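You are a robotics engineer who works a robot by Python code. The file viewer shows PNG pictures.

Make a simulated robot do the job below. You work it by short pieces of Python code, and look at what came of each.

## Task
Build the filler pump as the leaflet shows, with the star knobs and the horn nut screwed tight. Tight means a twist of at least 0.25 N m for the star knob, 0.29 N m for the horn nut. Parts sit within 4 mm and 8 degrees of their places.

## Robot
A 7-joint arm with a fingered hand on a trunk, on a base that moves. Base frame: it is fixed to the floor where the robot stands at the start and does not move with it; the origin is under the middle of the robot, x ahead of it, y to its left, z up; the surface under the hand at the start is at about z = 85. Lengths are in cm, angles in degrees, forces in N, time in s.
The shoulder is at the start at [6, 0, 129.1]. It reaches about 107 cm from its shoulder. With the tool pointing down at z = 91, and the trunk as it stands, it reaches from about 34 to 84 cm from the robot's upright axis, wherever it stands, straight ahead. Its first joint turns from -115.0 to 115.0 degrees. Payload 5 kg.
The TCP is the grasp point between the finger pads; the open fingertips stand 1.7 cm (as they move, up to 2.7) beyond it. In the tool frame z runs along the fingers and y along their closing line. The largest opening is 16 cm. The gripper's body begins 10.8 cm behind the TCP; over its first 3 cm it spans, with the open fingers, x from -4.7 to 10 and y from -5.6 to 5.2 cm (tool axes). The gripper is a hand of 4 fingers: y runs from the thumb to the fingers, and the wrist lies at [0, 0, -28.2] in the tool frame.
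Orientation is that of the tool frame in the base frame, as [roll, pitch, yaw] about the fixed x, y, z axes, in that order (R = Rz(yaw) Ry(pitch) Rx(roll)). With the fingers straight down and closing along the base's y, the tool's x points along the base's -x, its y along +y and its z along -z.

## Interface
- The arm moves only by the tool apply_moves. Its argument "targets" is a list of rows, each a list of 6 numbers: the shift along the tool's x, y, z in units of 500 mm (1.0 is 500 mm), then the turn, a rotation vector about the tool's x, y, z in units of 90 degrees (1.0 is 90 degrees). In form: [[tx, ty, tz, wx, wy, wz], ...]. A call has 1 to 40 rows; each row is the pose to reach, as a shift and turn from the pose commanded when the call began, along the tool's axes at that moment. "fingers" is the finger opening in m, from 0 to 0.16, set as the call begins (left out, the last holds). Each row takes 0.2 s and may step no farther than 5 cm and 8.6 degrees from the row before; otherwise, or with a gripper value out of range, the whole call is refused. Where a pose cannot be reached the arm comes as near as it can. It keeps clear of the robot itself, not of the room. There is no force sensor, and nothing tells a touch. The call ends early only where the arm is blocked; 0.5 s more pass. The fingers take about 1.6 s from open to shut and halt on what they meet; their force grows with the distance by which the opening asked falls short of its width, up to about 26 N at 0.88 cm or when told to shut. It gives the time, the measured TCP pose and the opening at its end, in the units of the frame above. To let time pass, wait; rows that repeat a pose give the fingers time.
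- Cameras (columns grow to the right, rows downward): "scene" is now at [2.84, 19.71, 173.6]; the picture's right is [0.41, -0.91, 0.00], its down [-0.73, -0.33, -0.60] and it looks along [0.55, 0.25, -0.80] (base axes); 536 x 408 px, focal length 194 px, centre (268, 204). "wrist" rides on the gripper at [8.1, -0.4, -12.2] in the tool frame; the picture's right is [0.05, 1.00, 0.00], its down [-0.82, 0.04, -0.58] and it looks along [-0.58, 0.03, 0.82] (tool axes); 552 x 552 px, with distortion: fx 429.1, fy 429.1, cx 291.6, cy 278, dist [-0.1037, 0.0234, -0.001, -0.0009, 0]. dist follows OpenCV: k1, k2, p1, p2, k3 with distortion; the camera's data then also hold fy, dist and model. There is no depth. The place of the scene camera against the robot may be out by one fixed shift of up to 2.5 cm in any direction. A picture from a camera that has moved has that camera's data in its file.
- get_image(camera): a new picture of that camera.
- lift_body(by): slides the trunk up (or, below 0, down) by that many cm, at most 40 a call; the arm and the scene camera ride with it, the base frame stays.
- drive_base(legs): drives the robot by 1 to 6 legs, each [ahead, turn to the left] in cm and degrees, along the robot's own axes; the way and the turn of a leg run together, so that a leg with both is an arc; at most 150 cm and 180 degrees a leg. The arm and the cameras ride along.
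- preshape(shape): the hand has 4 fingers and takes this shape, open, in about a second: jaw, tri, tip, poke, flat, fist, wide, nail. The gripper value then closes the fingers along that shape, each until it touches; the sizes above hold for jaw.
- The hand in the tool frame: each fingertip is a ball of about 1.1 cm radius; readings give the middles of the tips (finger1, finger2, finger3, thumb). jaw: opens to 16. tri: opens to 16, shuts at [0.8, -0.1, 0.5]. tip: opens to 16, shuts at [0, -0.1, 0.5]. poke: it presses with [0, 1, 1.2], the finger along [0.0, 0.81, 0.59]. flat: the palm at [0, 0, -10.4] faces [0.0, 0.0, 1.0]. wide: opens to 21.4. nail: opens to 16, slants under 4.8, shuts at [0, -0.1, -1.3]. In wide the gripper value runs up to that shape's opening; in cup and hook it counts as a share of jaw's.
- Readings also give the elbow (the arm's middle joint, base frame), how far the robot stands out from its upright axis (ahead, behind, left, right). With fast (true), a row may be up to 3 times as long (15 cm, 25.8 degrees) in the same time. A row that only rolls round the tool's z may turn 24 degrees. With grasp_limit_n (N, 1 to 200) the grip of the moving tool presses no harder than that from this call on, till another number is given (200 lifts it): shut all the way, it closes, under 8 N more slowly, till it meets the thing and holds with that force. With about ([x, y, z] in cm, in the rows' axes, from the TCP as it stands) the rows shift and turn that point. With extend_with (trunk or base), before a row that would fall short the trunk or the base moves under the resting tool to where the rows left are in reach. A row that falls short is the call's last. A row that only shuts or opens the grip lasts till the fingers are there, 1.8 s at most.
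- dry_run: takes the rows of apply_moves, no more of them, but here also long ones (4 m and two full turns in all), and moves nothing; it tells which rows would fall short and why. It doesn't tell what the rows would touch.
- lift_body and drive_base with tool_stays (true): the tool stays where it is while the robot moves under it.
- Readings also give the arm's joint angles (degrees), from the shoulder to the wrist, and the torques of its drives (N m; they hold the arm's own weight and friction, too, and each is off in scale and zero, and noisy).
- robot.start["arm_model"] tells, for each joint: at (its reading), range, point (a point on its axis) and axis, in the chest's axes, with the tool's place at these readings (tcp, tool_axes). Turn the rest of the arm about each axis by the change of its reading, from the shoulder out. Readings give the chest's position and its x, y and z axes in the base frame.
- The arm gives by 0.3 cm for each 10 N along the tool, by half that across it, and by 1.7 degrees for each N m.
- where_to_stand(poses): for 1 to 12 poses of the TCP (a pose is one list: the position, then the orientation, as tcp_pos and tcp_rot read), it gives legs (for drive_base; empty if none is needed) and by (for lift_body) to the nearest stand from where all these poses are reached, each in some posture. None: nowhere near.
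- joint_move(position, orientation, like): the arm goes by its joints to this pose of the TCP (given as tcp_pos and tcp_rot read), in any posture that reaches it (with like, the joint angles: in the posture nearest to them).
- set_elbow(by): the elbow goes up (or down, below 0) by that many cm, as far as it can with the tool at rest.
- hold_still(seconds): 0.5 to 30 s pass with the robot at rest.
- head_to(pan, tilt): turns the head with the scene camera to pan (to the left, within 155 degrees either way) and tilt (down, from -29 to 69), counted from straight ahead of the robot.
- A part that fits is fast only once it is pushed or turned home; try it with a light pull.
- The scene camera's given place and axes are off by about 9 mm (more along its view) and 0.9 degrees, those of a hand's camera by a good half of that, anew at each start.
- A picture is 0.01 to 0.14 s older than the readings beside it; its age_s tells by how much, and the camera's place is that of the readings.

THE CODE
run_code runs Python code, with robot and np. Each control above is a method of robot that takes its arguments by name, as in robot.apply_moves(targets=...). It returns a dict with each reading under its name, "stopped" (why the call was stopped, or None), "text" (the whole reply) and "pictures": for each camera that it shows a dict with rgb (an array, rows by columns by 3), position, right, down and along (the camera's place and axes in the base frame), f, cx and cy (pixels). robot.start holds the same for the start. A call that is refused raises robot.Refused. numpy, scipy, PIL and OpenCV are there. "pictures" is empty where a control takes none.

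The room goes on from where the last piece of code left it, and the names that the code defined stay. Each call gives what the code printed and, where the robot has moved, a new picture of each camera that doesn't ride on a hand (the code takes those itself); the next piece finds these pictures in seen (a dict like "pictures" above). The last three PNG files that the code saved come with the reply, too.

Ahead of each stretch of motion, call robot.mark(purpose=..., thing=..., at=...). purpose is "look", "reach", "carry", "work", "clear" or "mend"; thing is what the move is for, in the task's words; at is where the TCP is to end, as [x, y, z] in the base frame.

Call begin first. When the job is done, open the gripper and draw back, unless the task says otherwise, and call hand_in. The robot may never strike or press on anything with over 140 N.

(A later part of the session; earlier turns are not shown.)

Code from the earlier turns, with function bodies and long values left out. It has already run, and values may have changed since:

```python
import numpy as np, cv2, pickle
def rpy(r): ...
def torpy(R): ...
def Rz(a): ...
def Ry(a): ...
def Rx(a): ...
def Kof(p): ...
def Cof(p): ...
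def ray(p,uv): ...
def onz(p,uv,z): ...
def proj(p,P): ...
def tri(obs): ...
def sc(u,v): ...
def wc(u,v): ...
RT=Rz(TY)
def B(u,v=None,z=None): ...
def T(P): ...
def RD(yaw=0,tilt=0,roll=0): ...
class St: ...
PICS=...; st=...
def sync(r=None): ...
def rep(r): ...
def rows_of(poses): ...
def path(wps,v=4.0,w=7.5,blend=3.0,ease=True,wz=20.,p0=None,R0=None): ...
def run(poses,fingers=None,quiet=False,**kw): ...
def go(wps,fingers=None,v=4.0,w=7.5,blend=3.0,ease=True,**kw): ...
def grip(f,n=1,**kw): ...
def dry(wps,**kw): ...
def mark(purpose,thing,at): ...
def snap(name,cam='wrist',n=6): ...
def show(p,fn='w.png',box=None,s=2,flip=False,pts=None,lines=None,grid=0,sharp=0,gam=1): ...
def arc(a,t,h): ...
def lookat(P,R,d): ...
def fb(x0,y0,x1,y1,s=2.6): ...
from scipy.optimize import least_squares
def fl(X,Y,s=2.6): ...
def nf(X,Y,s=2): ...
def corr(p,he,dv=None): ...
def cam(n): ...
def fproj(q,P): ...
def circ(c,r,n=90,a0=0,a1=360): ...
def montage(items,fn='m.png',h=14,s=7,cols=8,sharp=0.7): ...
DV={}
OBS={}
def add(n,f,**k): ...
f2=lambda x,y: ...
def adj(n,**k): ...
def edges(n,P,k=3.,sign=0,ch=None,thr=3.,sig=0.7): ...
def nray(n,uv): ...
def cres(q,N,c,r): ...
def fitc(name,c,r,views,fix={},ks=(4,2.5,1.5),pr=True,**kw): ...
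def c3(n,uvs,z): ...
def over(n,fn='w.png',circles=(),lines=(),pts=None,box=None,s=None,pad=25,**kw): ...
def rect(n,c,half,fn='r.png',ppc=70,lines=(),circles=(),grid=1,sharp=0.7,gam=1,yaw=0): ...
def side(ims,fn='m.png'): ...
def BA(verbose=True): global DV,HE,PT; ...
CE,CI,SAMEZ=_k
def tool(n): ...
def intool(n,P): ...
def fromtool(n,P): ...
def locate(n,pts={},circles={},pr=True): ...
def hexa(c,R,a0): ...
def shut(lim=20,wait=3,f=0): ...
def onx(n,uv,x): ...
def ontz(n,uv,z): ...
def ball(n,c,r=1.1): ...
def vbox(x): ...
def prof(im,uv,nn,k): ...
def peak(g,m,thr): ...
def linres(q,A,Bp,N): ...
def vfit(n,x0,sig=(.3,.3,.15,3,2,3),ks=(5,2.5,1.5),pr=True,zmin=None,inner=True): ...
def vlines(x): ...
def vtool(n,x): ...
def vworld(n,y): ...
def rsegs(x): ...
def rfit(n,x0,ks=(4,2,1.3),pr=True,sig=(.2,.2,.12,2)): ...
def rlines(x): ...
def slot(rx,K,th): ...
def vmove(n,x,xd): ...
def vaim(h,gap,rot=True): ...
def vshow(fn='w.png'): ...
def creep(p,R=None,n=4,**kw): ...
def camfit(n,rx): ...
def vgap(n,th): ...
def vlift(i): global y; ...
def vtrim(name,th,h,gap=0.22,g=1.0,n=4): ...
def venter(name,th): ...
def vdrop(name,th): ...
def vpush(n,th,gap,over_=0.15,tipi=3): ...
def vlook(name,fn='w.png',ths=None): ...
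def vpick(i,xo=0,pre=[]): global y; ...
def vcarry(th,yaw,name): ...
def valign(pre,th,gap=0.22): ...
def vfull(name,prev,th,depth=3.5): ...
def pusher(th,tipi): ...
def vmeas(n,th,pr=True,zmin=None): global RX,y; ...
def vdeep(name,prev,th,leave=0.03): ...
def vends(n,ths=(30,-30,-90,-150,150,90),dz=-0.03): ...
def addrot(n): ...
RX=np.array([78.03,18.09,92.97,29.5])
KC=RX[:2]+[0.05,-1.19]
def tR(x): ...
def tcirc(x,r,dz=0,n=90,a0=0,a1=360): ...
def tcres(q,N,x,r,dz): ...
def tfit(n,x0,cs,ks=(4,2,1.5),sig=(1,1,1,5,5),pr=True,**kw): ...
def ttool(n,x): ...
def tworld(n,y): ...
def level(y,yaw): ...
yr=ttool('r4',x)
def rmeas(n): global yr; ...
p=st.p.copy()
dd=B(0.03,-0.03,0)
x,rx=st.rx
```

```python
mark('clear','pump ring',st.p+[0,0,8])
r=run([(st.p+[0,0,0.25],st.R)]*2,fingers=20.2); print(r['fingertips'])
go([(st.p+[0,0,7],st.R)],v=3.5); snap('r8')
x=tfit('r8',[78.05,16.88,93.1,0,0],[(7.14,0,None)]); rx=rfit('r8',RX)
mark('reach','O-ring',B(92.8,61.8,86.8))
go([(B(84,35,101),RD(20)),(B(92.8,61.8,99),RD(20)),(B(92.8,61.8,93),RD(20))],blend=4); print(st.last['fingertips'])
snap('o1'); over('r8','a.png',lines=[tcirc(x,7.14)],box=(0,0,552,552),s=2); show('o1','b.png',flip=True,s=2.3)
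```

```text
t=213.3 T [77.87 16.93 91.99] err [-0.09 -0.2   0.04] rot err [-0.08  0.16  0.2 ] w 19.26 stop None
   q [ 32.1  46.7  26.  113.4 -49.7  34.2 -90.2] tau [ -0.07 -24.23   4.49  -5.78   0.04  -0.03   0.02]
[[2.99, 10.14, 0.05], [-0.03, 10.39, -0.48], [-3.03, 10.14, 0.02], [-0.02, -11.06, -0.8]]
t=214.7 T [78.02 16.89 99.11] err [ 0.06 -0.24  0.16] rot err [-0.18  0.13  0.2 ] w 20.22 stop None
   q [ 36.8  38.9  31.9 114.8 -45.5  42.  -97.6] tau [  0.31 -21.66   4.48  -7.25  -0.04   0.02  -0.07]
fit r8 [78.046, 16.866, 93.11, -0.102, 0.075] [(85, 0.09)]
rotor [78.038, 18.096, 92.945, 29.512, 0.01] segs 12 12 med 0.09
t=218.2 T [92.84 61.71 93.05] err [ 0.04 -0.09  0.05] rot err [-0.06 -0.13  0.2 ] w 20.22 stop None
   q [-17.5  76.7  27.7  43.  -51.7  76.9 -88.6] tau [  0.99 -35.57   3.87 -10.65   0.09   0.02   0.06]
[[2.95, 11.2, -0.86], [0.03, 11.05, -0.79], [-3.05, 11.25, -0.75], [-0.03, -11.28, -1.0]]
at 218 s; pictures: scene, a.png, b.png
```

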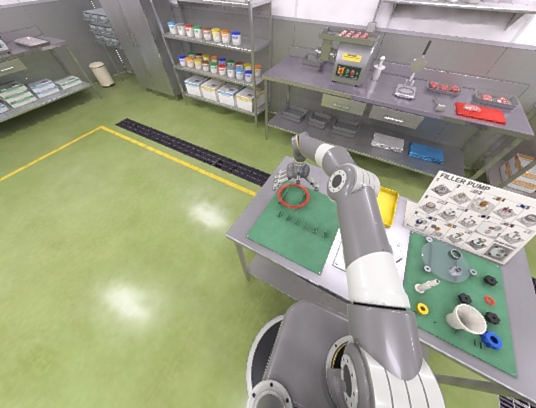

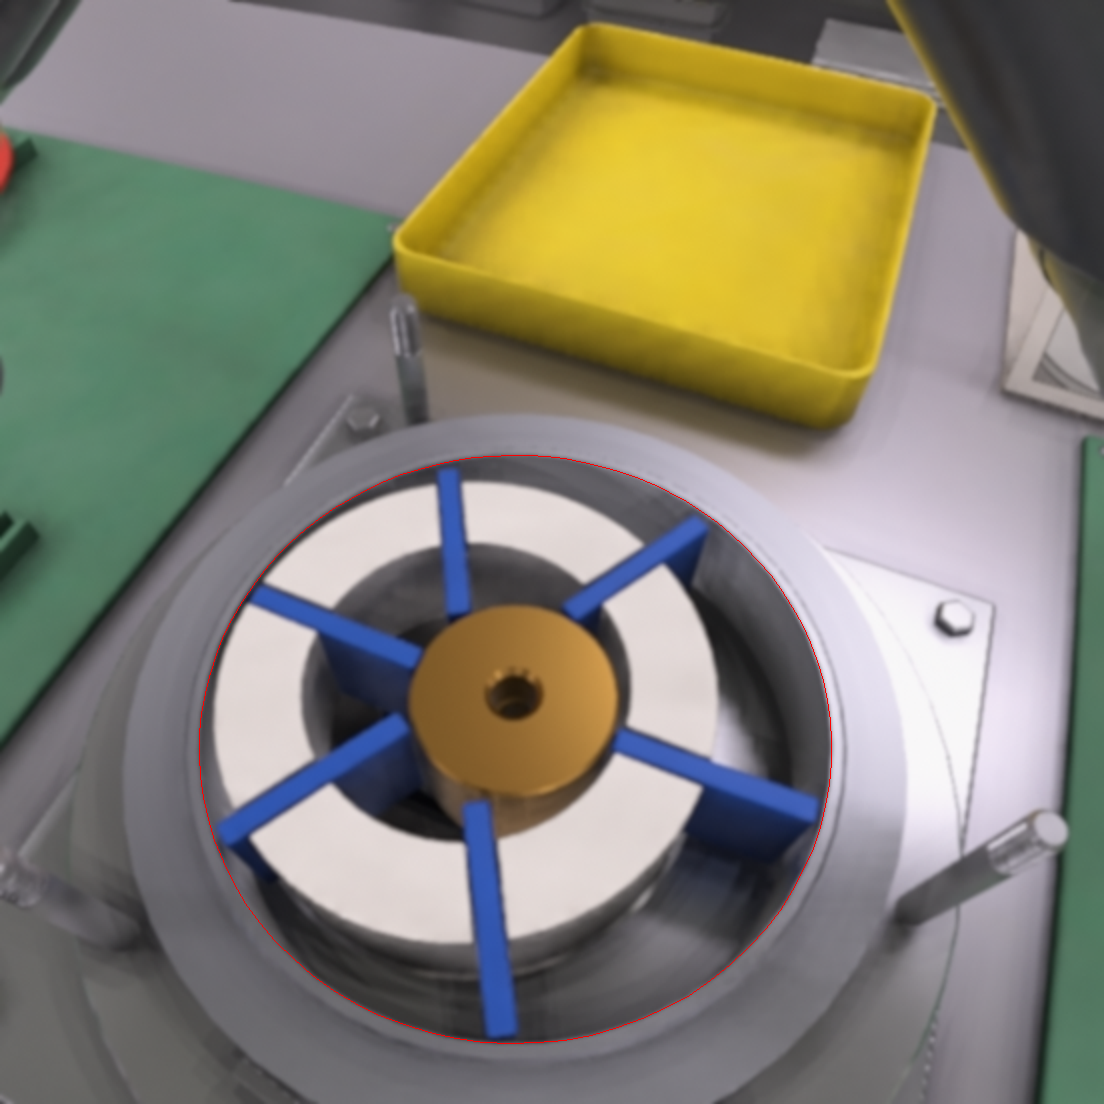

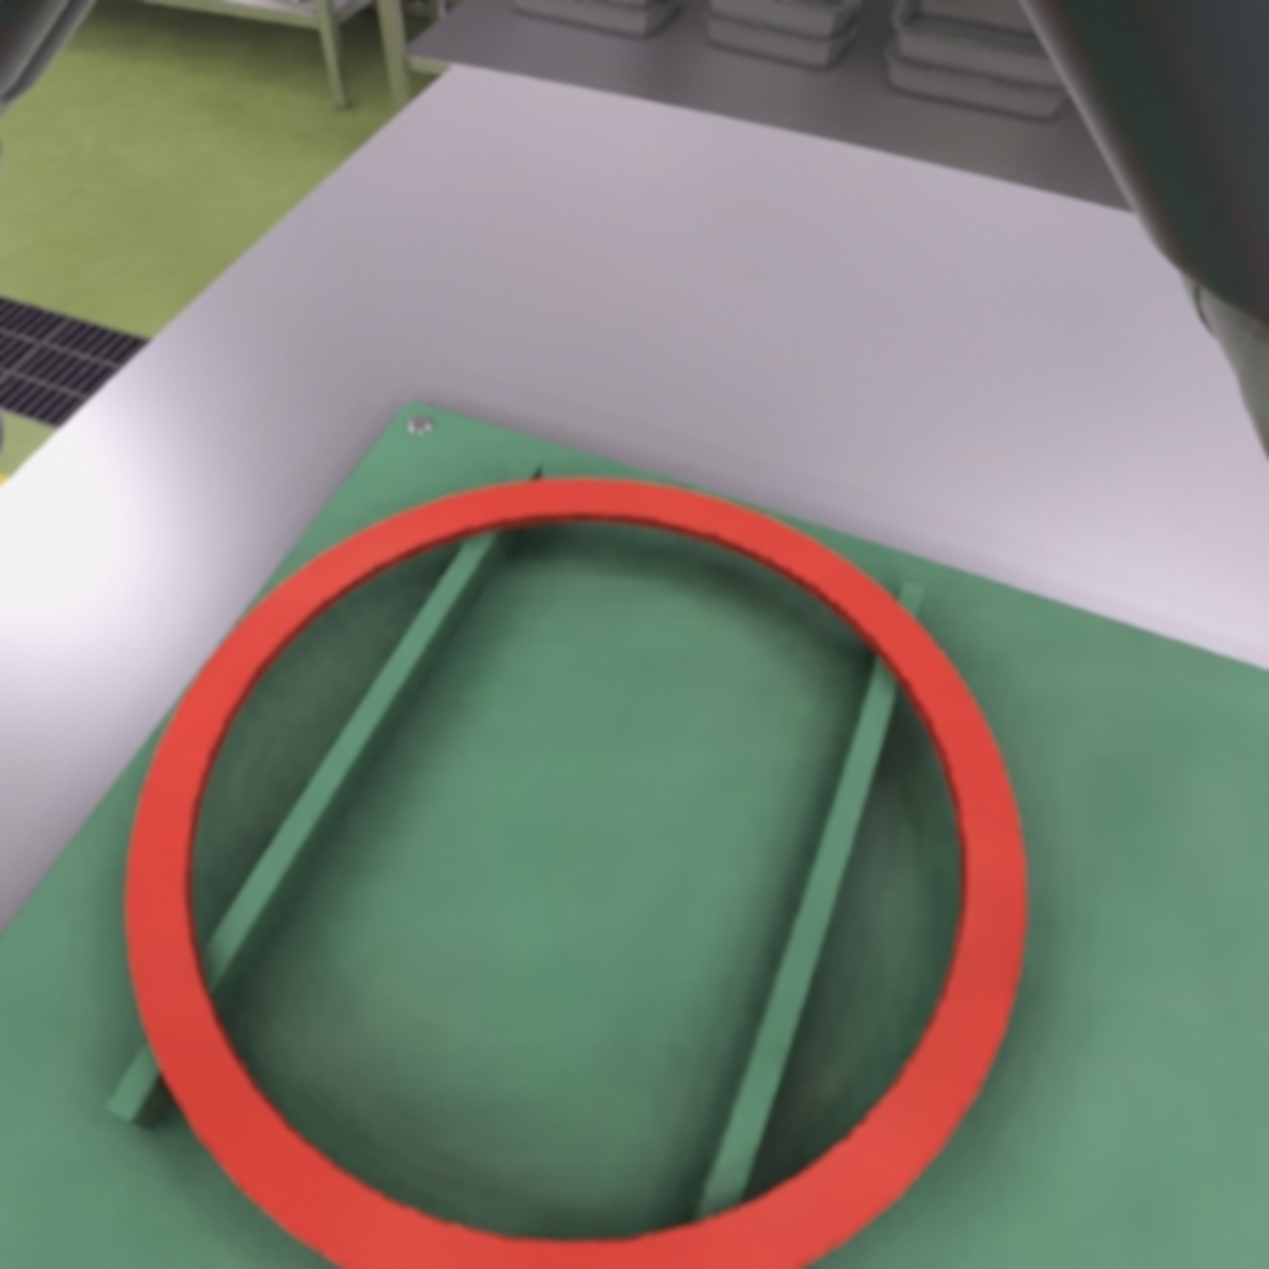

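```python
OBS[('o1','mLfl')]=fl(420,425,2.3); OBS[('r1','mLfl')]=fl(285,183,2.3); OBS[('r1','mLfr')]=fl(1171,861,2.3); OBS[('v1','mLfl')]=fl(454,246)
for n in ('r1','v1'): DV.pop(n,None)
RED=(1,-1,0)
fitc('gasO',[92.8,61.83,86.9],8.8,{'w5':[(-90,90)],'w6':[(-90,90)],'o1':[(-80,120)],'r1':[(-30,60)],'v1':[(-50,90)]},ch=RED,ks=(5,3,1.5))
fitc('gasI',CI['gasO'][:3],7.57,{'w5':[(110,250)],'w6':[(110,250)],'o1':[(130,270)],'r1':[(-140,-60)]},ch=RED,ks=(4,2,1.5))
g=CI['gasO']
fitc('gasB',[g[0],g[1],g[2]-.35],7.57,{'o1':[(-40,80)]},ch=RED,fix={'u':g[0],'v':g[1],'r':CI['gasI'][3]},ks=(3,2))
fitc('gasB2',[g[0],g[1],g[2]-.35],8.8,{'w6':[(140,220)],'v1':[(170,190)]},ch=RED,fix={'u':g[0],'v':g[1],'r':g[3]},ks=(3,2))
fitc('lipO',CI['ringI'][:3],7.48,{'r1':[(150,300)],'r2':[(200,300)],'w5':[(130,230)]},fix={'u':CI['ringI'][0],'v':CI['ringI'][1],'z':CI['ringI'][2]},ks=(2,1.5))
print(intool('o1',g))
over('o1','w.png',['gasO','gasI','gasB'],box=(90,150,460,420))
```

```text
gasO [92.7, 61.768, 87.213, 8.748] {'w5': (45, 45, 0.17), 'w6': (45, 45, 0.27), 'o1': (50, 50, 0.14), 'r1': (1, 4, 1.45), 'v1': (0, 10, 1.57)}
gasI [92.705, 61.781, 87.173, 7.577] {'w5': (35, 35, 0.34), 'w6': (35, 35, 0.32), 'o1': (34, 35, 0.22), 'r1': (5, 16, 1.37)}
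gasB [92.7, 61.768, 86.947, 7.577] {'o1': (30, 30, 0.14)}
gasB2 [92.7, 61.768, 86.916, 8.748] {'w6': (20, 20, 0.28)}
lipO [92.704, 42.824, 89.093, 7.495] {'r1': (19, 27, 0.41), 'r2': (16, 20, 0.41), 'w5': (21, 21, 0.08)}
[0.06 0.28 5.86]
at 218 s; pictures: w.png
```

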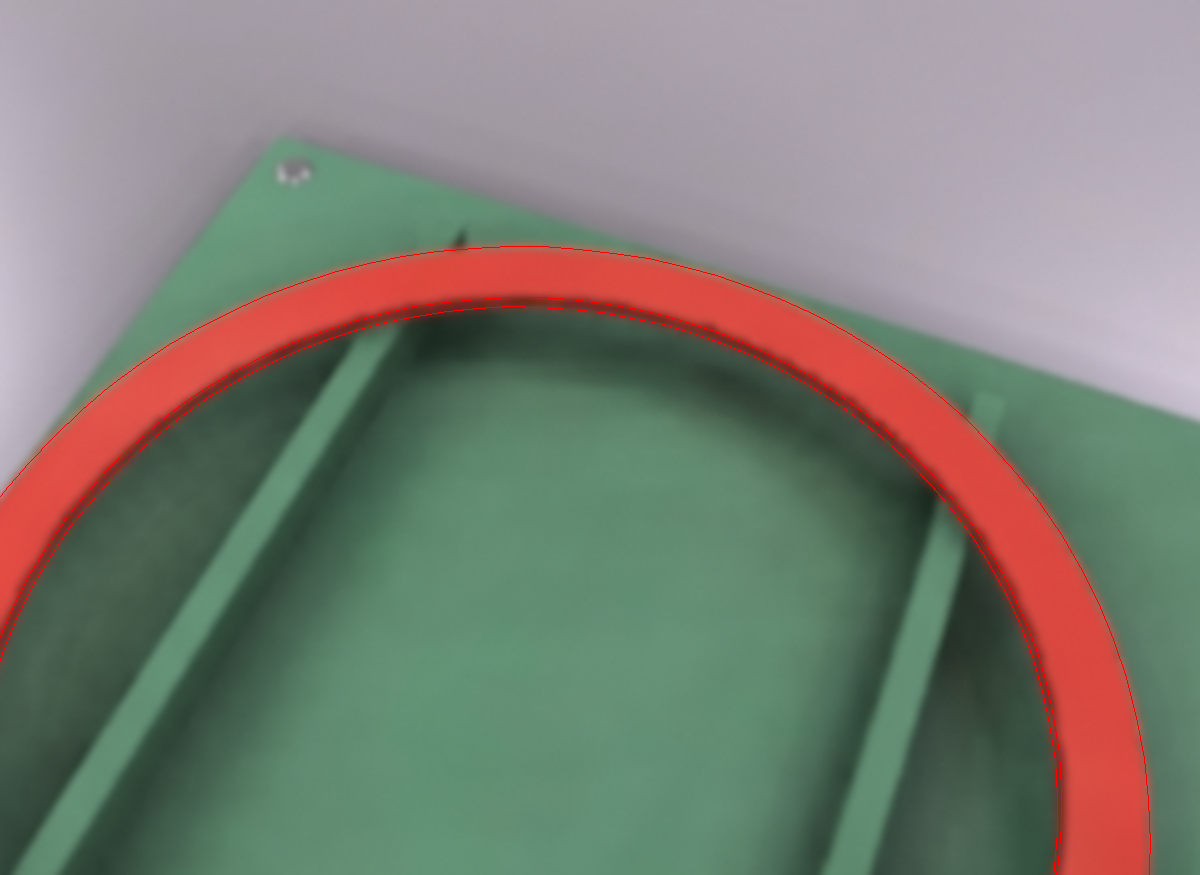

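```python
t,R=tool('o1'); g=CI['gasO']; Rg=RD(20,0,1.0)
go([(st.p+B(g[0]-t[0],g[1]-t[1]+0.05,0)+[0,0,-5.78],Rg)],v=1.8,fingers=19.6); print(st.last['fingertips'])
shut(10,4)
GC=[(8.76,0,[(-50,100)]),(7.57,0,[(130,270)])]
snap('o2'); x=tfit('o2',[g[0],g[1],87.17,0,0],GC,ch=RED); yg=ttool('o2',x); print(yg)
over('o2','w.png',lines=[tcirc(x,8.76),tcirc(x,7.57)],box=(0,0,552,552),s=2.3)
```

```text
t=219.7 T [92.68 62.03 87.4 ] err [ 0.03 -0.04  0.18] rot err [ 0.07 -0.19  0.2 ] w 19.63 stop None
   q [-18.1  82.7  27.7  39.5 -50.7  73.  -88.1] tau [  0.67 -34.67   4.07 -10.15   0.18  -0.02   0.01]
[[3.06, 10.9, -0.61], [-0.01, 10.86, -0.61], [-2.99, 10.9, -0.63], [0.04, -11.09, -0.8]]
221.2 17.05 [[3.04, 9.04, 0.6], [0.04, 9.63, 0.35], [-3.04, 9.18, 0.61], [-0.01, -10.26, -0.22]]
221.7 16.49 [[3.05, 8.8, 0.69], [0.03, 9.42, 0.53], [-3.09, 8.9, 0.68], [-0.03, -10.1, -0.08]]
222.2 16.03 [[2.97, 8.74, 0.73], [-0.03, 9.11, 0.52], [-3.06, 8.79, 0.63], [-0.06, -10.16, -0.09]]
222.7 16.03 [[2.97, 8.74, 0.73], [0.0, 9.25, 0.57], [-3.06, 8.79, 0.63], [0.02, -10.22, -0.04]]
223.2 16.02 [[2.97, 8.74, 0.73], [0.0, 9.25, 0.57], [-3.06, 8.79, 0.63], [0.01, -10.09, 0.08]]
fit o2 [92.784, 61.693, 87.166, 0.382, -0.483] [(36, 0.17), (31, 0.22)]
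(array([-0.05, -0.37,  0.24]), array([ 0.01,  0.01, -1.  ]))
at 223 s; pictures: scene, w.png
```

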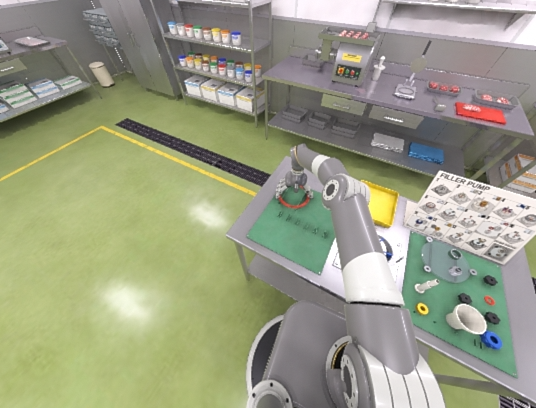

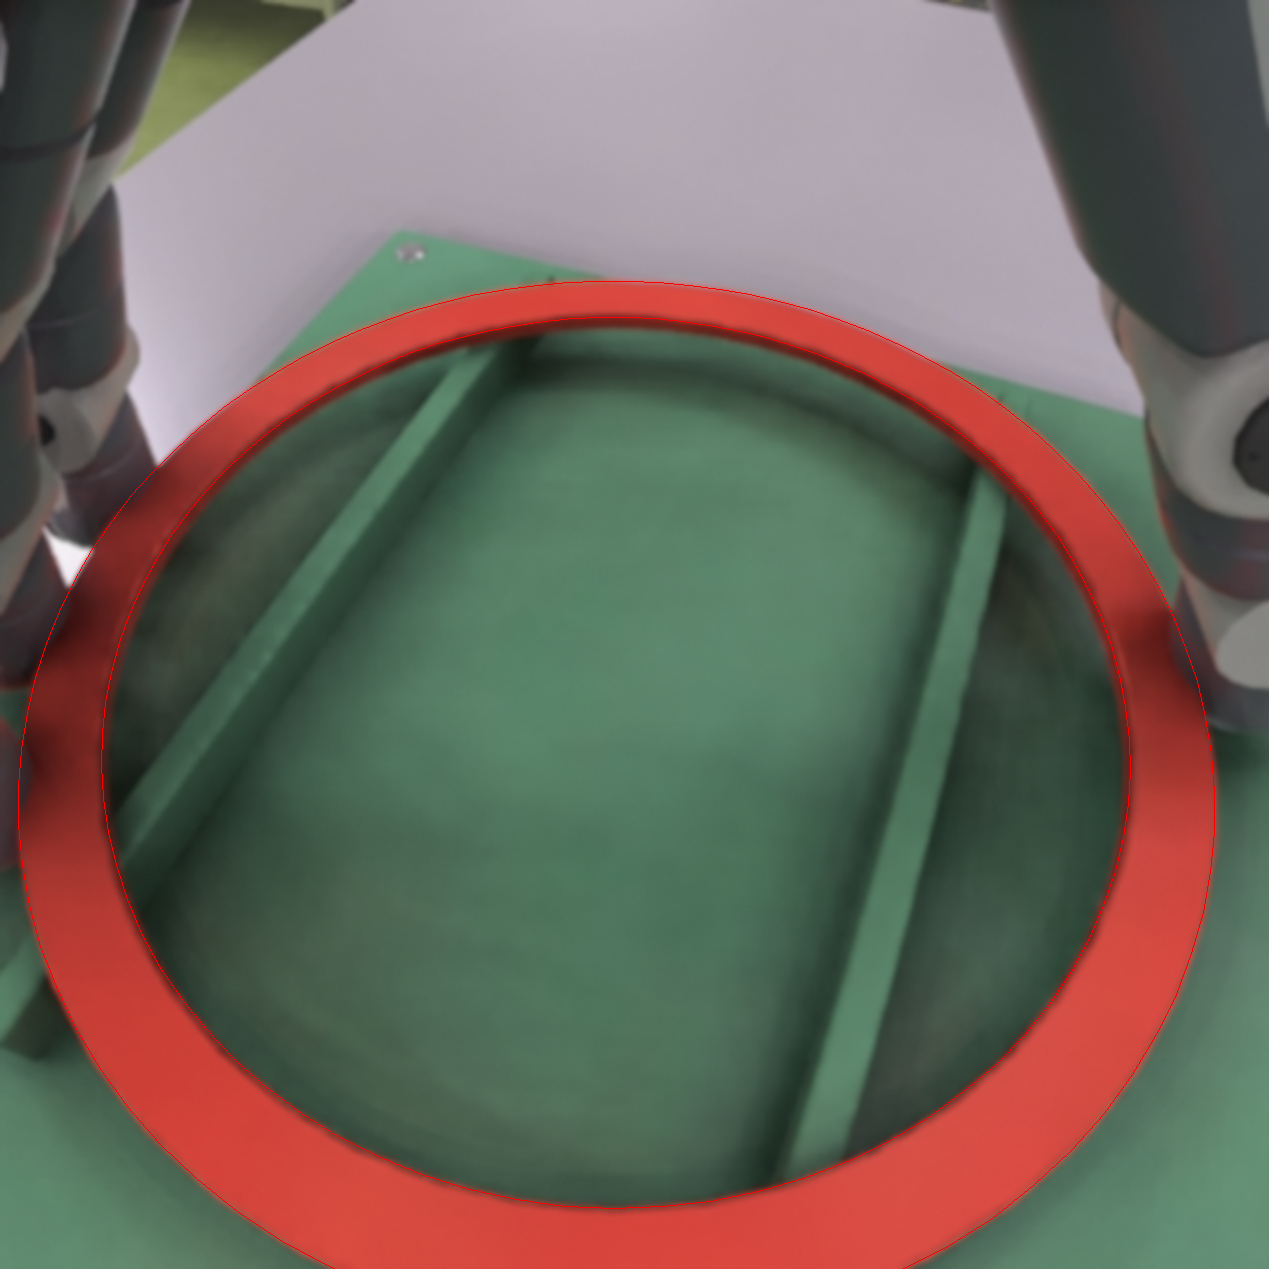

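```python
def shut(lim=20,wait=2,f=0):
    r=grip(f,grasp_limit_n=lim,quiet=True); print(r['time'],r['gripper_width'],r['fingertips'])
    for i in range(wait):
        a=np.array(r['fingertips']); r=robot.hold_still(seconds=0.5); st.last=r; print(r['time'],r['gripper_width'],r['fingertips'])
        if np.abs(np.array(r['fingertips'])-a)[:,1].max()<0.16: break
    return r
mark('carry','O-ring',B(78.05,16.87,93.8))
go([(st.p+[0,0,3],st.R)],v=1.6)
snap('o3'); x=tfit('o3',tworld('o3',yg),GC,ch=RED,ks=(8,4,2,1.5)); y2=ttool('o3',x); print(y2)
if np.linalg.norm(y2[0]-yg[0])<0.3:
    yg=y2; Rp=level(yg,20); pp=B(78.05,16.87,94.4)-Rp@yg[0]
    P=path([(st.p+[0,0,7],st.R),(B(85,38,101),st.R),(pp+[0,0,6],Rp),(pp+[0,0,1.2],Rp)],blend=2.5,v=3.8,ease=False)
    run([((st.p+P[0][0])/2,st.R)]+P+[(pp+[0,0,.4],Rp),(pp,Rp)]); print(st.last['fingertips'])
    snap('o4'); x=tfit('o4',tworld('o4',yg),GC,ch=RED); yg=ttool('o4',x); print(yg); rx=rfit('o4',RX)
    over('o4','w.png',lines=[tcirc(x,8.76),tcirc(x,7.57)]+rlines(rx),box=(0,0,552,552),s=2.3)
else: show('o3',flip=True)
```

```text
t=225.2 T [92.71 61.92 90.38] err [ 0.06 -0.15  0.16] rot err [ 0.07 -0.19  0.2 ] w 15.88 stop None
   q [-16.9  79.5  29.7  42.1 -52.7  74.7 -87.6] tau [  0.74 -34.09   4.25 -10.3    0.27   0.02  -0.04]
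fit o3 [92.937, 61.546, 89.968, 1.093, -1.232] [(36, 0.15), (35, 0.29)]
(array([-0.04, -0.43,  0.28]), array([ 0.02,  0.01, -1.  ]))
t=229.5 T [77.88 17.18 94.87] err [ 0.01 -0.08  0.18] rot err [ 0.02  0.29 -0.11] w 15.87 stop None
   q [ 34.3  44.3  29.2 113.3 -48.3  39.5 -93.8] tau [  0.73 -22.81   4.44  -5.55   0.03   0.01   0.07]
[[3.05, 8.61, 0.74], [0.09, 9.23, 0.55], [-3.06, 8.61, 0.74], [0.08, -10.24, -0.1]]
fit o4 [77.971, 16.757, 94.38, 0.061, 1.146] [(36, 0.13), (32, 0.34)]
(array([-0.06, -0.5 ,  0.32]), array([ 0.01,  0.  , -1.  ]))
rotor [77.981, 18.147, 92.964, 29.401, 0.006] segs 12 11 med 0.09
at 230 s; pictures: scene, w.png
```

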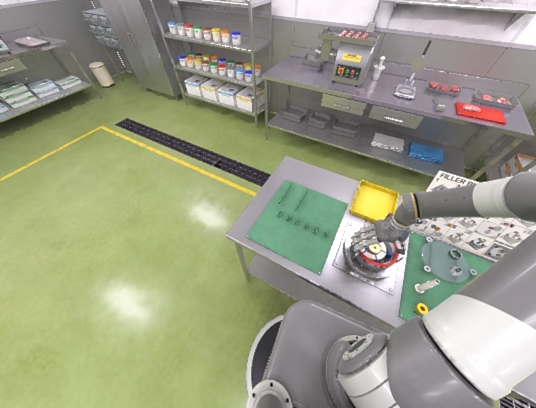

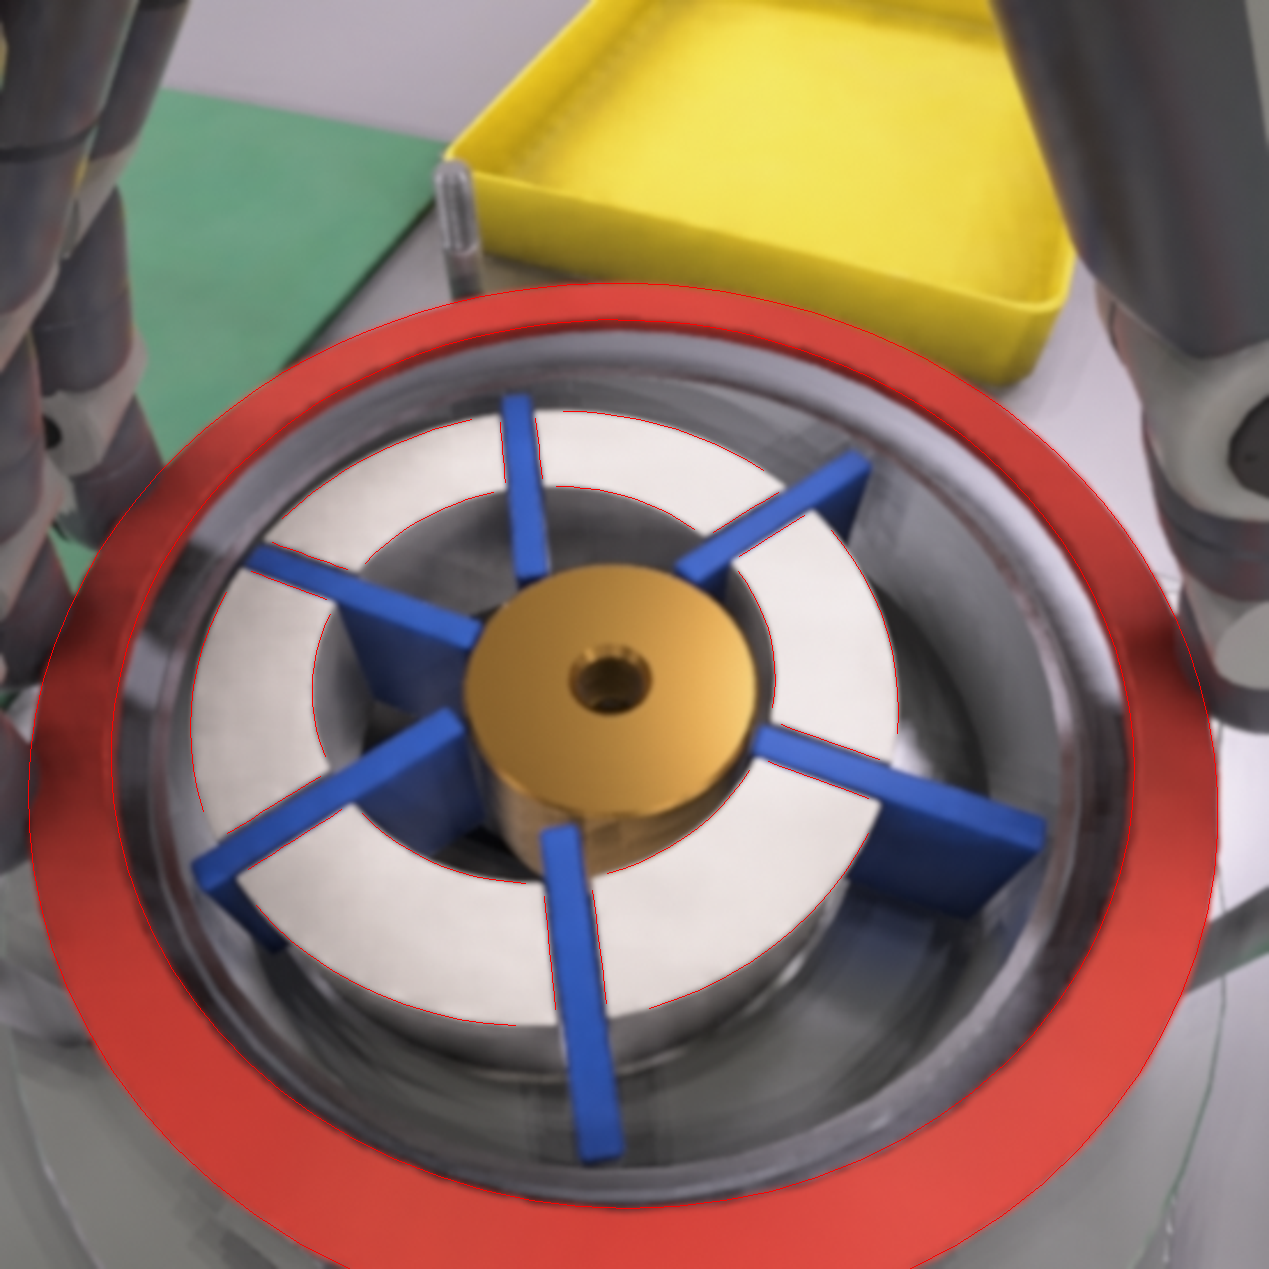

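```python
def gcal(n,x0,fixtilt):
    q=cam(n); x=np.r_[x0,8.76,7.57,-0.28]
    arcs=[[(-55,75),(130,150),(250,270)],[(125,275)],[(-50,90)]]
    for k in (2.5,1.5,1.5):
        cs=[(x[5],0),(x[6],0),(x[6],x[7])]
        N=[nray(n,np.vstack([edges(n,tcirc(x,r,dz,max(6,int((b-a)/3)),a,b),k,ch=(1,-1,0)) for a,b in ar])) for (r,dz),ar in zip(cs,arcs)]
        f=lambda x:np.concatenate([tcres(q,M,x,r,dz)/.3 for M,(r,dz) in zip(N,[(x[5],0),(x[6],0),(x[6],x[7])])]+[x[3:5]*(100 if fixtilt else .1),[(x[5]-8.76)*300]])
        x=least_squares(f,x,loss='cauchy',f_scale=.7).x
    print(n,np.round(x,3).tolist(),[round(float(np.median(np.abs(tcres(q,M,x,r,dz)))),2) for M,(r,dz) in zip(N,cs)]); return x
a=gcal('o1',[92.7,61.77,87.2,0,0],True); a=gcal('o1',[92.7,61.77,87.2,0,0],False); b=gcal('o2',tworld('o2',(np.array([-0.05,-0.37,0.24]),np.array([0.01,0.01,-1]))),False); c=gcal('o4',x,False)
print(c[:2]-(rx[:2]+[0.01,-1.23]), c[2]-rx[2])
```

```text
o1 [92.685, 61.758, 87.21, -0.002, -0.003, 8.76, 7.555, -0.216] [0.08, 0.27, 0.15]
o1 [92.657, 61.761, 87.196, -0.074, -0.35, 8.76, 7.535, -0.184] [0.09, 0.11, 0.15]
o2 [92.759, 61.684, 87.199, 0.334, -0.36, 8.76, 7.545, -0.235] [0.12, 0.18, 0.14]
o4 [77.945, 16.741, 94.398, 0.099, 1.146, 8.76, 7.544, -0.227] [0.12, 0.39, 0.25]
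[-0.05 -0.18] 1.434287315808902
at 230 s; pictures: none, as the robot has not moved
```

```python
def tmove(n,x,xd):
    D=tR(xd)@tR(x).T; t,R=tool(n); cp,cR=PICS[n]['cmd']
    return cp+B(D@(t-x[:3])+xd[:3]-t), RT@D@RT.T@cR
GC=[(8.76,0,[(-55,75),(130,150),(250,270)]),(7.545,0,[(125,275)]),(7.545,-.22,[(-50,90)])]
def gmeas(n):
    global yg
    snap(n); x=tfit(n,tworld(n,yg),GC,ch=RED); yg=ttool(n,x); rx=rfit(n,RX); c=np.r_[rx[:2]+[0.01,-1.23],rx[2]+0.15]
    d=x[:3]-c; print('gasket top centre - lip',d,'in tool axes',Rz(-20)@d,'tilt',Rz(-20)@np.r_[x[3:5],0]); st.g=(n,x,c); return d
ax=Rz(20)@[1,0,0]; ey=Rz(20)@[0,1,0]
x=c[:5]; cc=np.r_[rx[:2]+[0.01,-1.23],rx[2]+0.15]
pv,Rv=tmove('o4',x,np.r_[cc-0.1*ey+[0,0,0.72],2.4*ax[:2]])
creep(pv,Rv,n=6); gmeas('o5'); print(st.last['fingertips'])
n,x,cc=st.g; over(n,'w.png',lines=[tcirc(x,8.76),tcirc(x,7.55),circ(cc,7.14)],box=(0,0,552,552),s=2.3)
```

```text
t=231.2 T [78.02 17.15 94.1 ] err [ 0.07 -0.17 -0.04] rot err [ 0.15  0.18 -0.01] w 15.76 stop None
   q [ 36.5  45.6  30.4 113.  -47.2  38.2 -95.5] tau [  0.16 -22.53   5.71  -6.2    0.2    0.    -0.1 ]
fit o5 [78.142, 16.823, 93.939, 1.697, 0.602] [(43, 0.14), (30, 0.27), (35, 0.15)]
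rotor [78.002, 18.123, 93.003, 29.45, 0.007] segs 12 11 med 0.11
gasket top centre - lip [ 0.13 -0.07  0.79] in tool axes [ 0.1  -0.11  0.79] tilt [ 1.8  -0.02  0.  ]
[[3.05, 8.61, 0.74], [0.02, 9.16, 0.58], [-3.06, 8.61, 0.74], [0.0, -10.21, -0.25]]
at 231 s; pictures: scene, w.png
```

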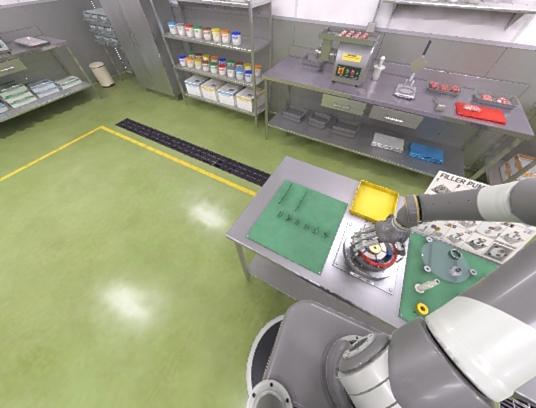

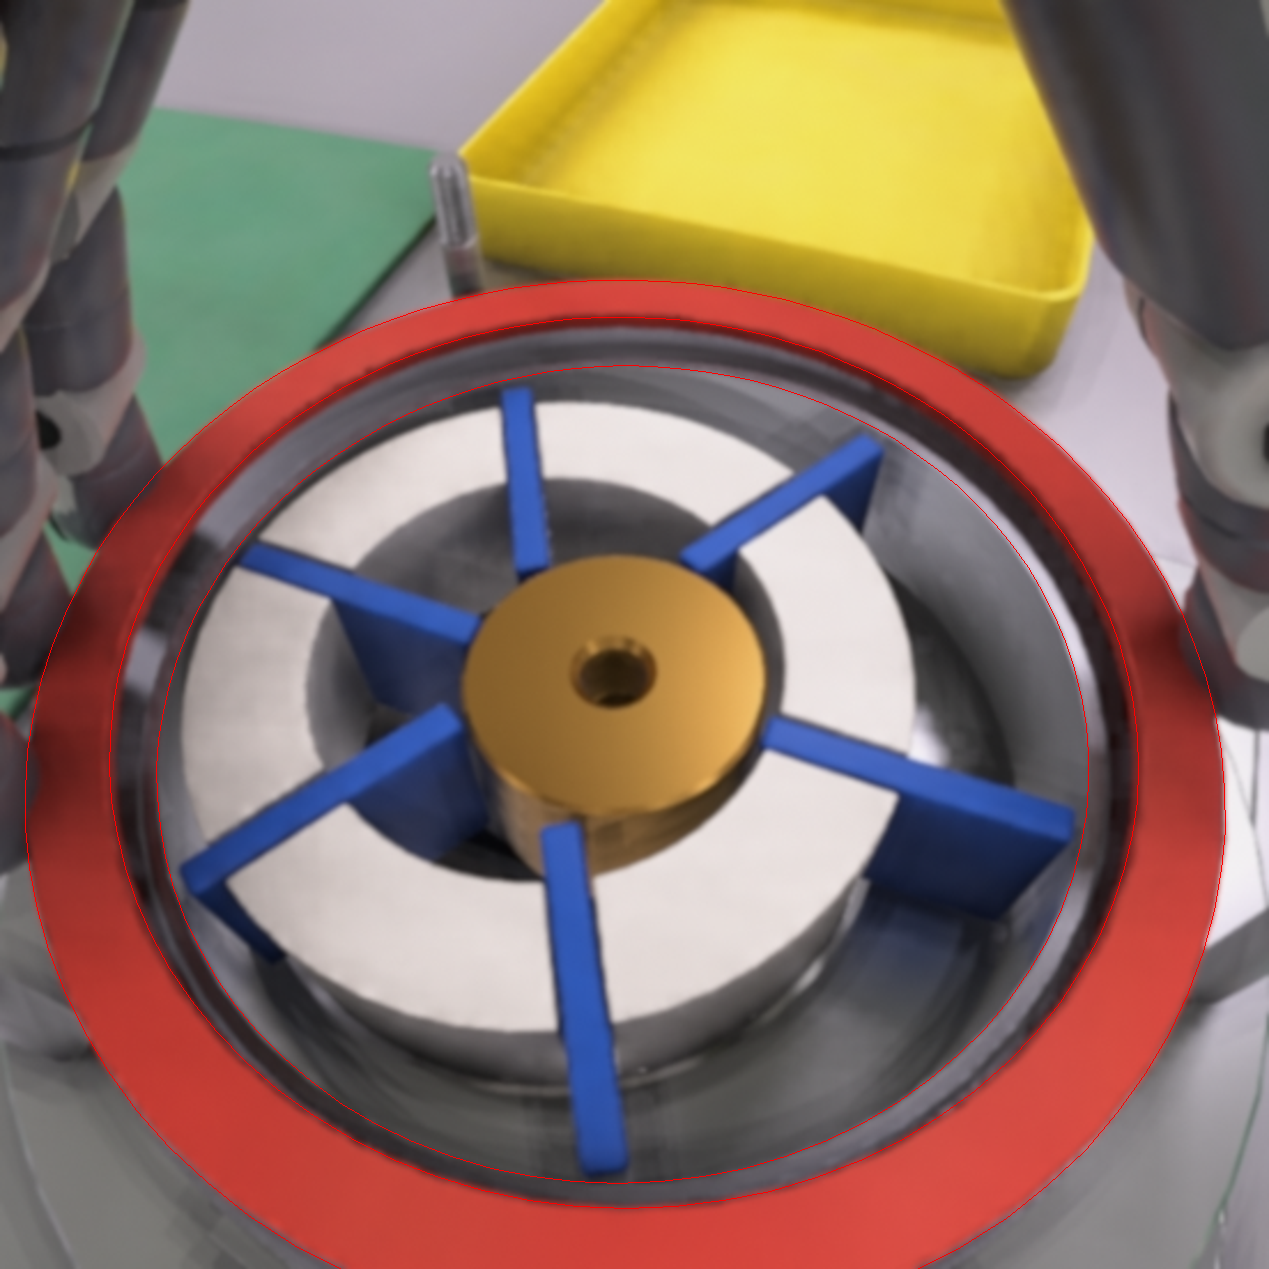

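```python
n,x,cc=st.g
pv,Rv=tmove(n,x,np.r_[cc-0.08*ey+0.02*ax+[0,0,0.42],2.9*ax[:2]])
creep(pv,Rv,n=5); gmeas('o6'); print(st.last['fingertips'])
n,x,cc=st.g; over(n,'w.png',lines=[tcirc(x,8.76),tcirc(x,7.55),circ(cc,7.14)],box=(0,0,552,552),s=2.3)
```

```text
t=232.6 T [77.95 17.27 93.91] err [ 0.08 -0.06  0.13] rot err [ 0.03  0.22 -0.02] w 15.76 stop None
   q [ 37.2  46.4  30.9 112.5 -46.7  38.6 -96.7] tau [  0.   -22.3    5.18  -5.3    0.15  -0.04  -0.07]
fit o6 [78.029, 16.955, 93.585, 2.61, 1.253] [(43, 0.23), (32, 0.37), (35, 0.34)]
rotor [77.962, 18.265, 92.965, 29.55, 0.007] segs 12 11 med 0.11
gasket top centre - lip [ 0.06 -0.08  0.47] in tool axes [ 0.03 -0.1   0.47] tilt [2.88 0.29 0.  ]
[[2.96, 8.44, 0.72], [0.02, 9.16, 0.58], [-3.06, 8.61, 0.74], [0.11, -10.17, -0.1]]
at 233 s; pictures: scene, w.png
```

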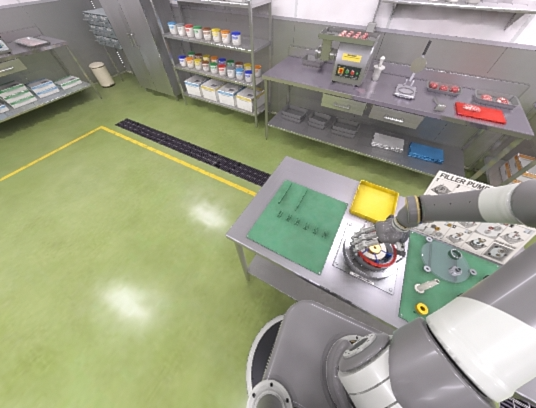

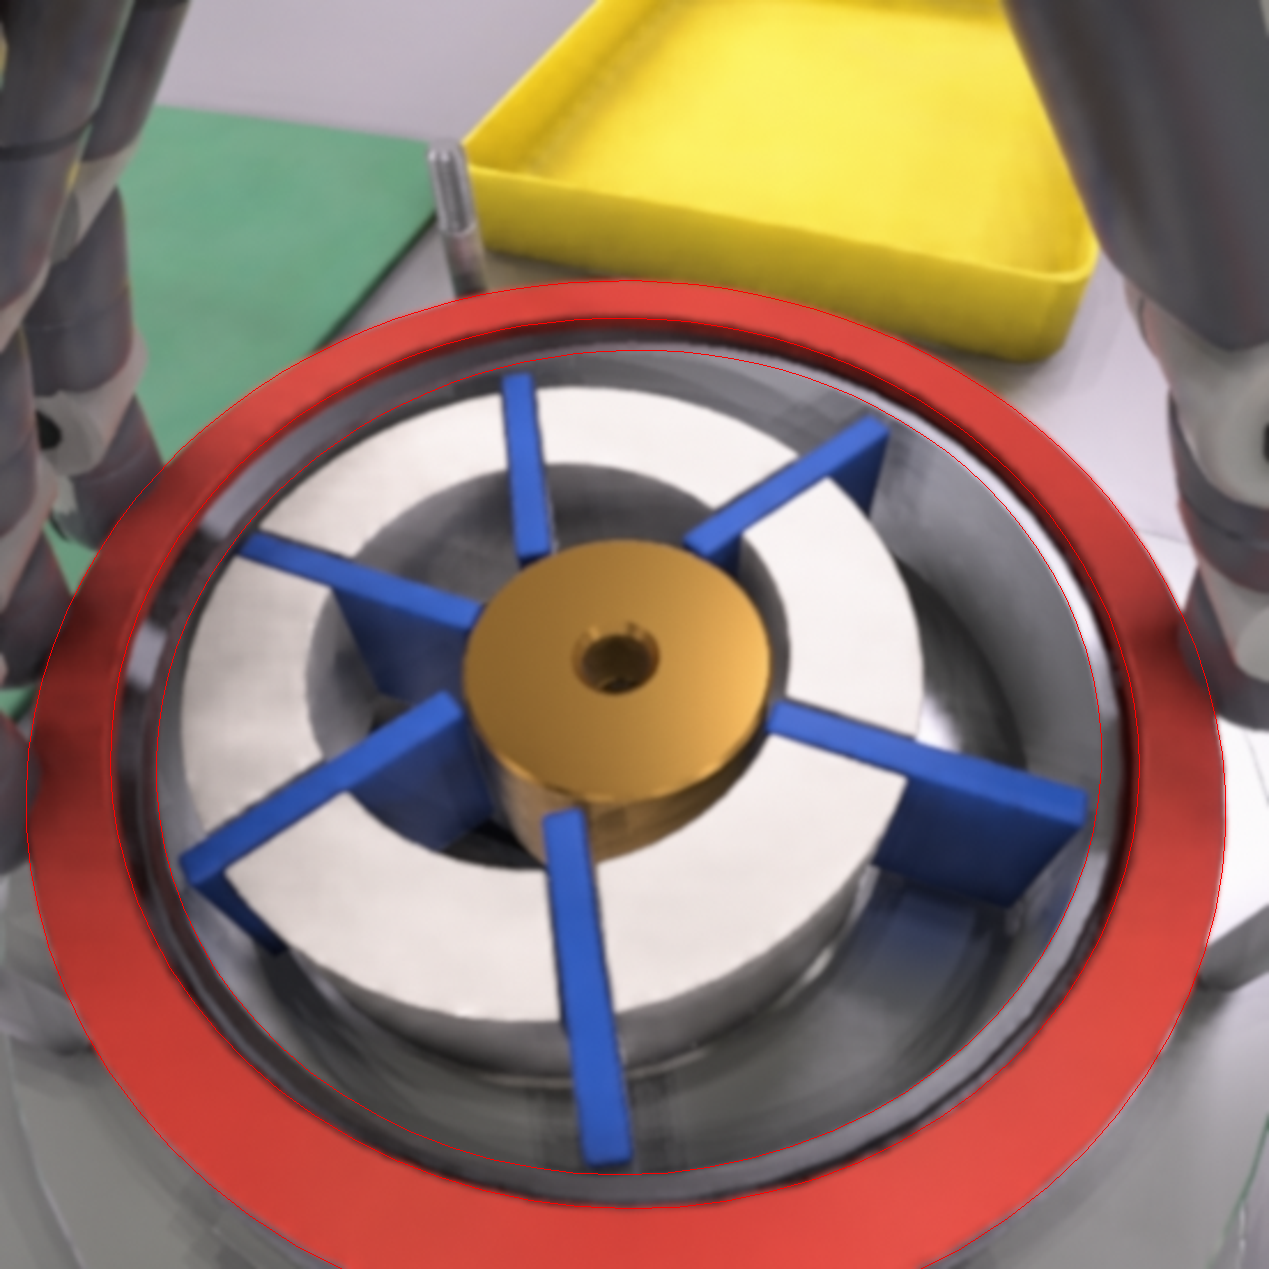

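```python
creep(st.p+B(0.13*ey-0.02*ax+[0,0,-0.05]),n=3); gmeas('o7')
mark('clear','O-ring',st.p+[0,0,6])
r=grip(19.5,grasp_limit_n=200); print(r['fingertips'])
snap('o8'); rx=rfit('o8',RX); cc=np.r_[rx[:2]+[0.01,-1.23],rx[2]+0.15]
x=tfit('o8',np.r_[cc,0,0],GC[:2],ch=RED,ks=(6,3,1.5)); print(x[:3]-cc)
over('o8','w.png',lines=[tcirc(x,8.76),circ(cc,7.14)],box=(0,0,552,552),s=2.6)
```

```text
t=233.3 T [77.93 17.3  93.9 ] err [ 0.13 -0.14  0.17] rot err [ 0.03  0.22 -0.02] w 15.76 stop None
   q [ 37.2  46.4  30.9 112.6 -46.7  38.5 -96.6] tau [ -0.25 -22.9    5.31  -5.62   0.22   0.1   -0.2 ]
fit o7 [78.018, 16.963, 93.556, 2.569, 1.236] [(43, 0.2), (33, 0.3), (35, 0.35)]
rotor [77.965, 18.249, 92.963, 29.544, 0.007] segs 12 11 med 0.08
gasket top centre - lip [ 0.04 -0.06  0.44] in tool axes [ 0.02 -0.07  0.44] tilt [2.84 0.28 0.  ]
t=234.8 T [77.91 17.26 93.67] err [ 0.11 -0.19 -0.06] rot err [-0.01  0.32 -0.02] w 19.55 stop None
   q [ 37.2  46.6  30.9 112.5 -46.7  38.5 -96.7] tau [ -0.4  -23.02   4.69  -5.28   0.2    0.11   0.  ]
[[2.99, 10.83, -0.51], [-0.01, 10.72, -0.53], [-3.02, 10.76, -0.53], [0.03, -10.96, -0.88]]
rotor [78.019, 18.128, 92.964, 29.574, 0.007] segs 12 12 med 0.1
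fit o8 [78.033, 16.897, 93.071, 0.128, -0.46] [(44, 0.27), (35, 0.42)]
[ 0.   -0.   -0.04]
at 235 s; pictures: scene, w.png
```

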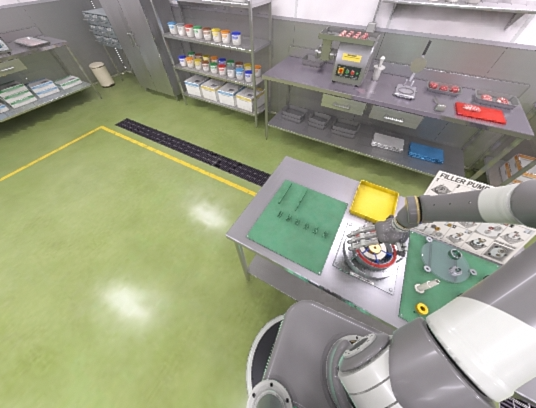

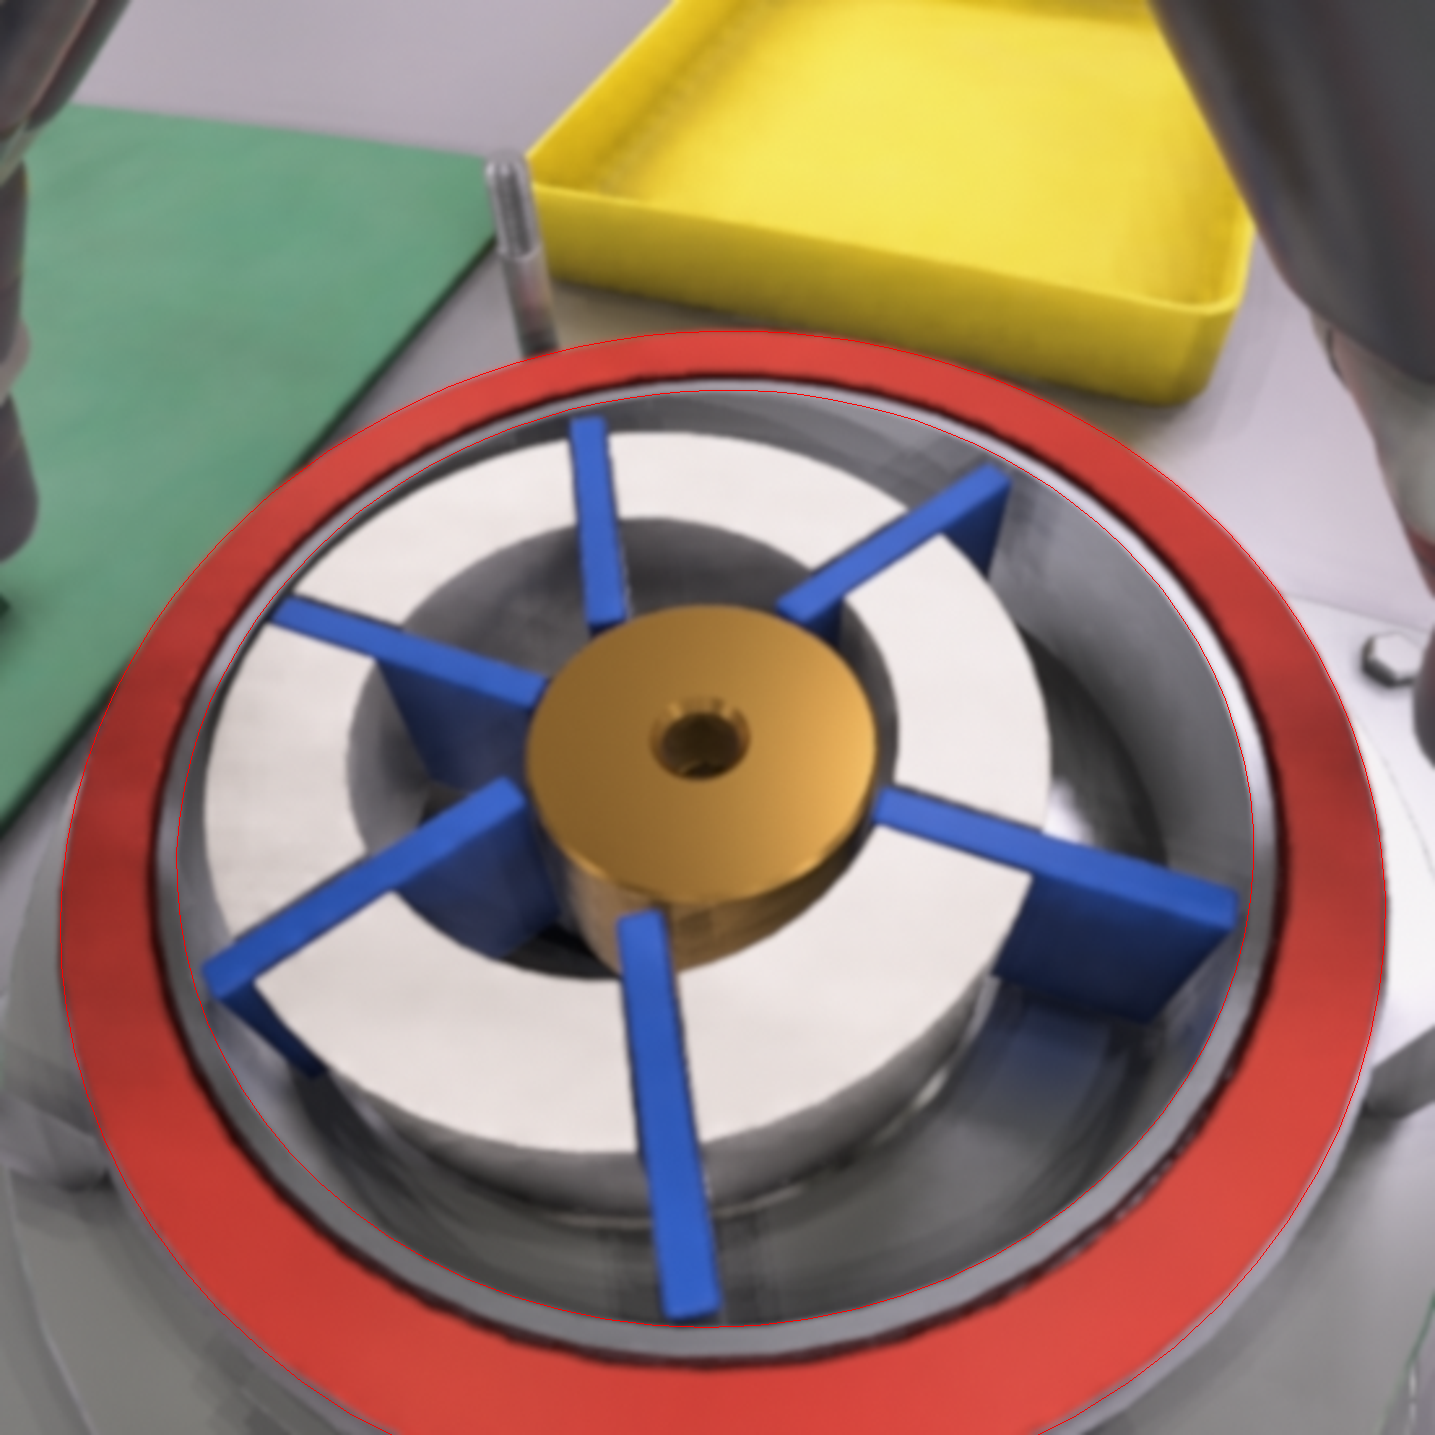

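```python
go([(st.p+[0,0,7.5],RD(15))],v=3.5,fingers=20.4); snap('c0')
mark('reach','cover',B(90.4,-13.2,87.5))
go([(B(85,2,103),RD(-45)),(B(90.4,-13.2,101),RD(-95)),(B(90.4,-13.2,95),RD(-95))],blend=3,w=8.2); print(st.last['fingertips'])
snap('c1'); show('c0','a.png',flip=True,s=2.3,sharp=.7); show('c1','b.png',flip=True,s=2.6,sharp=.7)
```

```text
t=236.1 T [ 77.89  17.32 101.43] err [ 0.08 -0.12  0.2 ] rot err [ 0.22 -0.04  0.1 ] w 20.34 stop None
   q [ 38.   35.9  33.6 115.5 -43.2  43.7 -94.7] tau [  0.13 -20.55   3.54  -8.18   0.09   0.18  -0.12]
t=240.0 T [ 90.55 -13.44  95.13] err [ 0.15 -0.24  0.13] rot err [0.  0.  0.1] w 20.34 stop None
   q [ 38.8  62.7   7.6  64.3 -25.3  62.7 -37. ] tau [ -0.08 -33.38   0.25 -10.52  -0.04   0.03   0.02]
[[2.95, 11.25, -0.88], [0.02, 11.3, -0.89], [-3.08, 11.21, -0.88], [-0.07, -11.5, -1.12]]
at 240 s; pictures: scene, a.png, b.png
```

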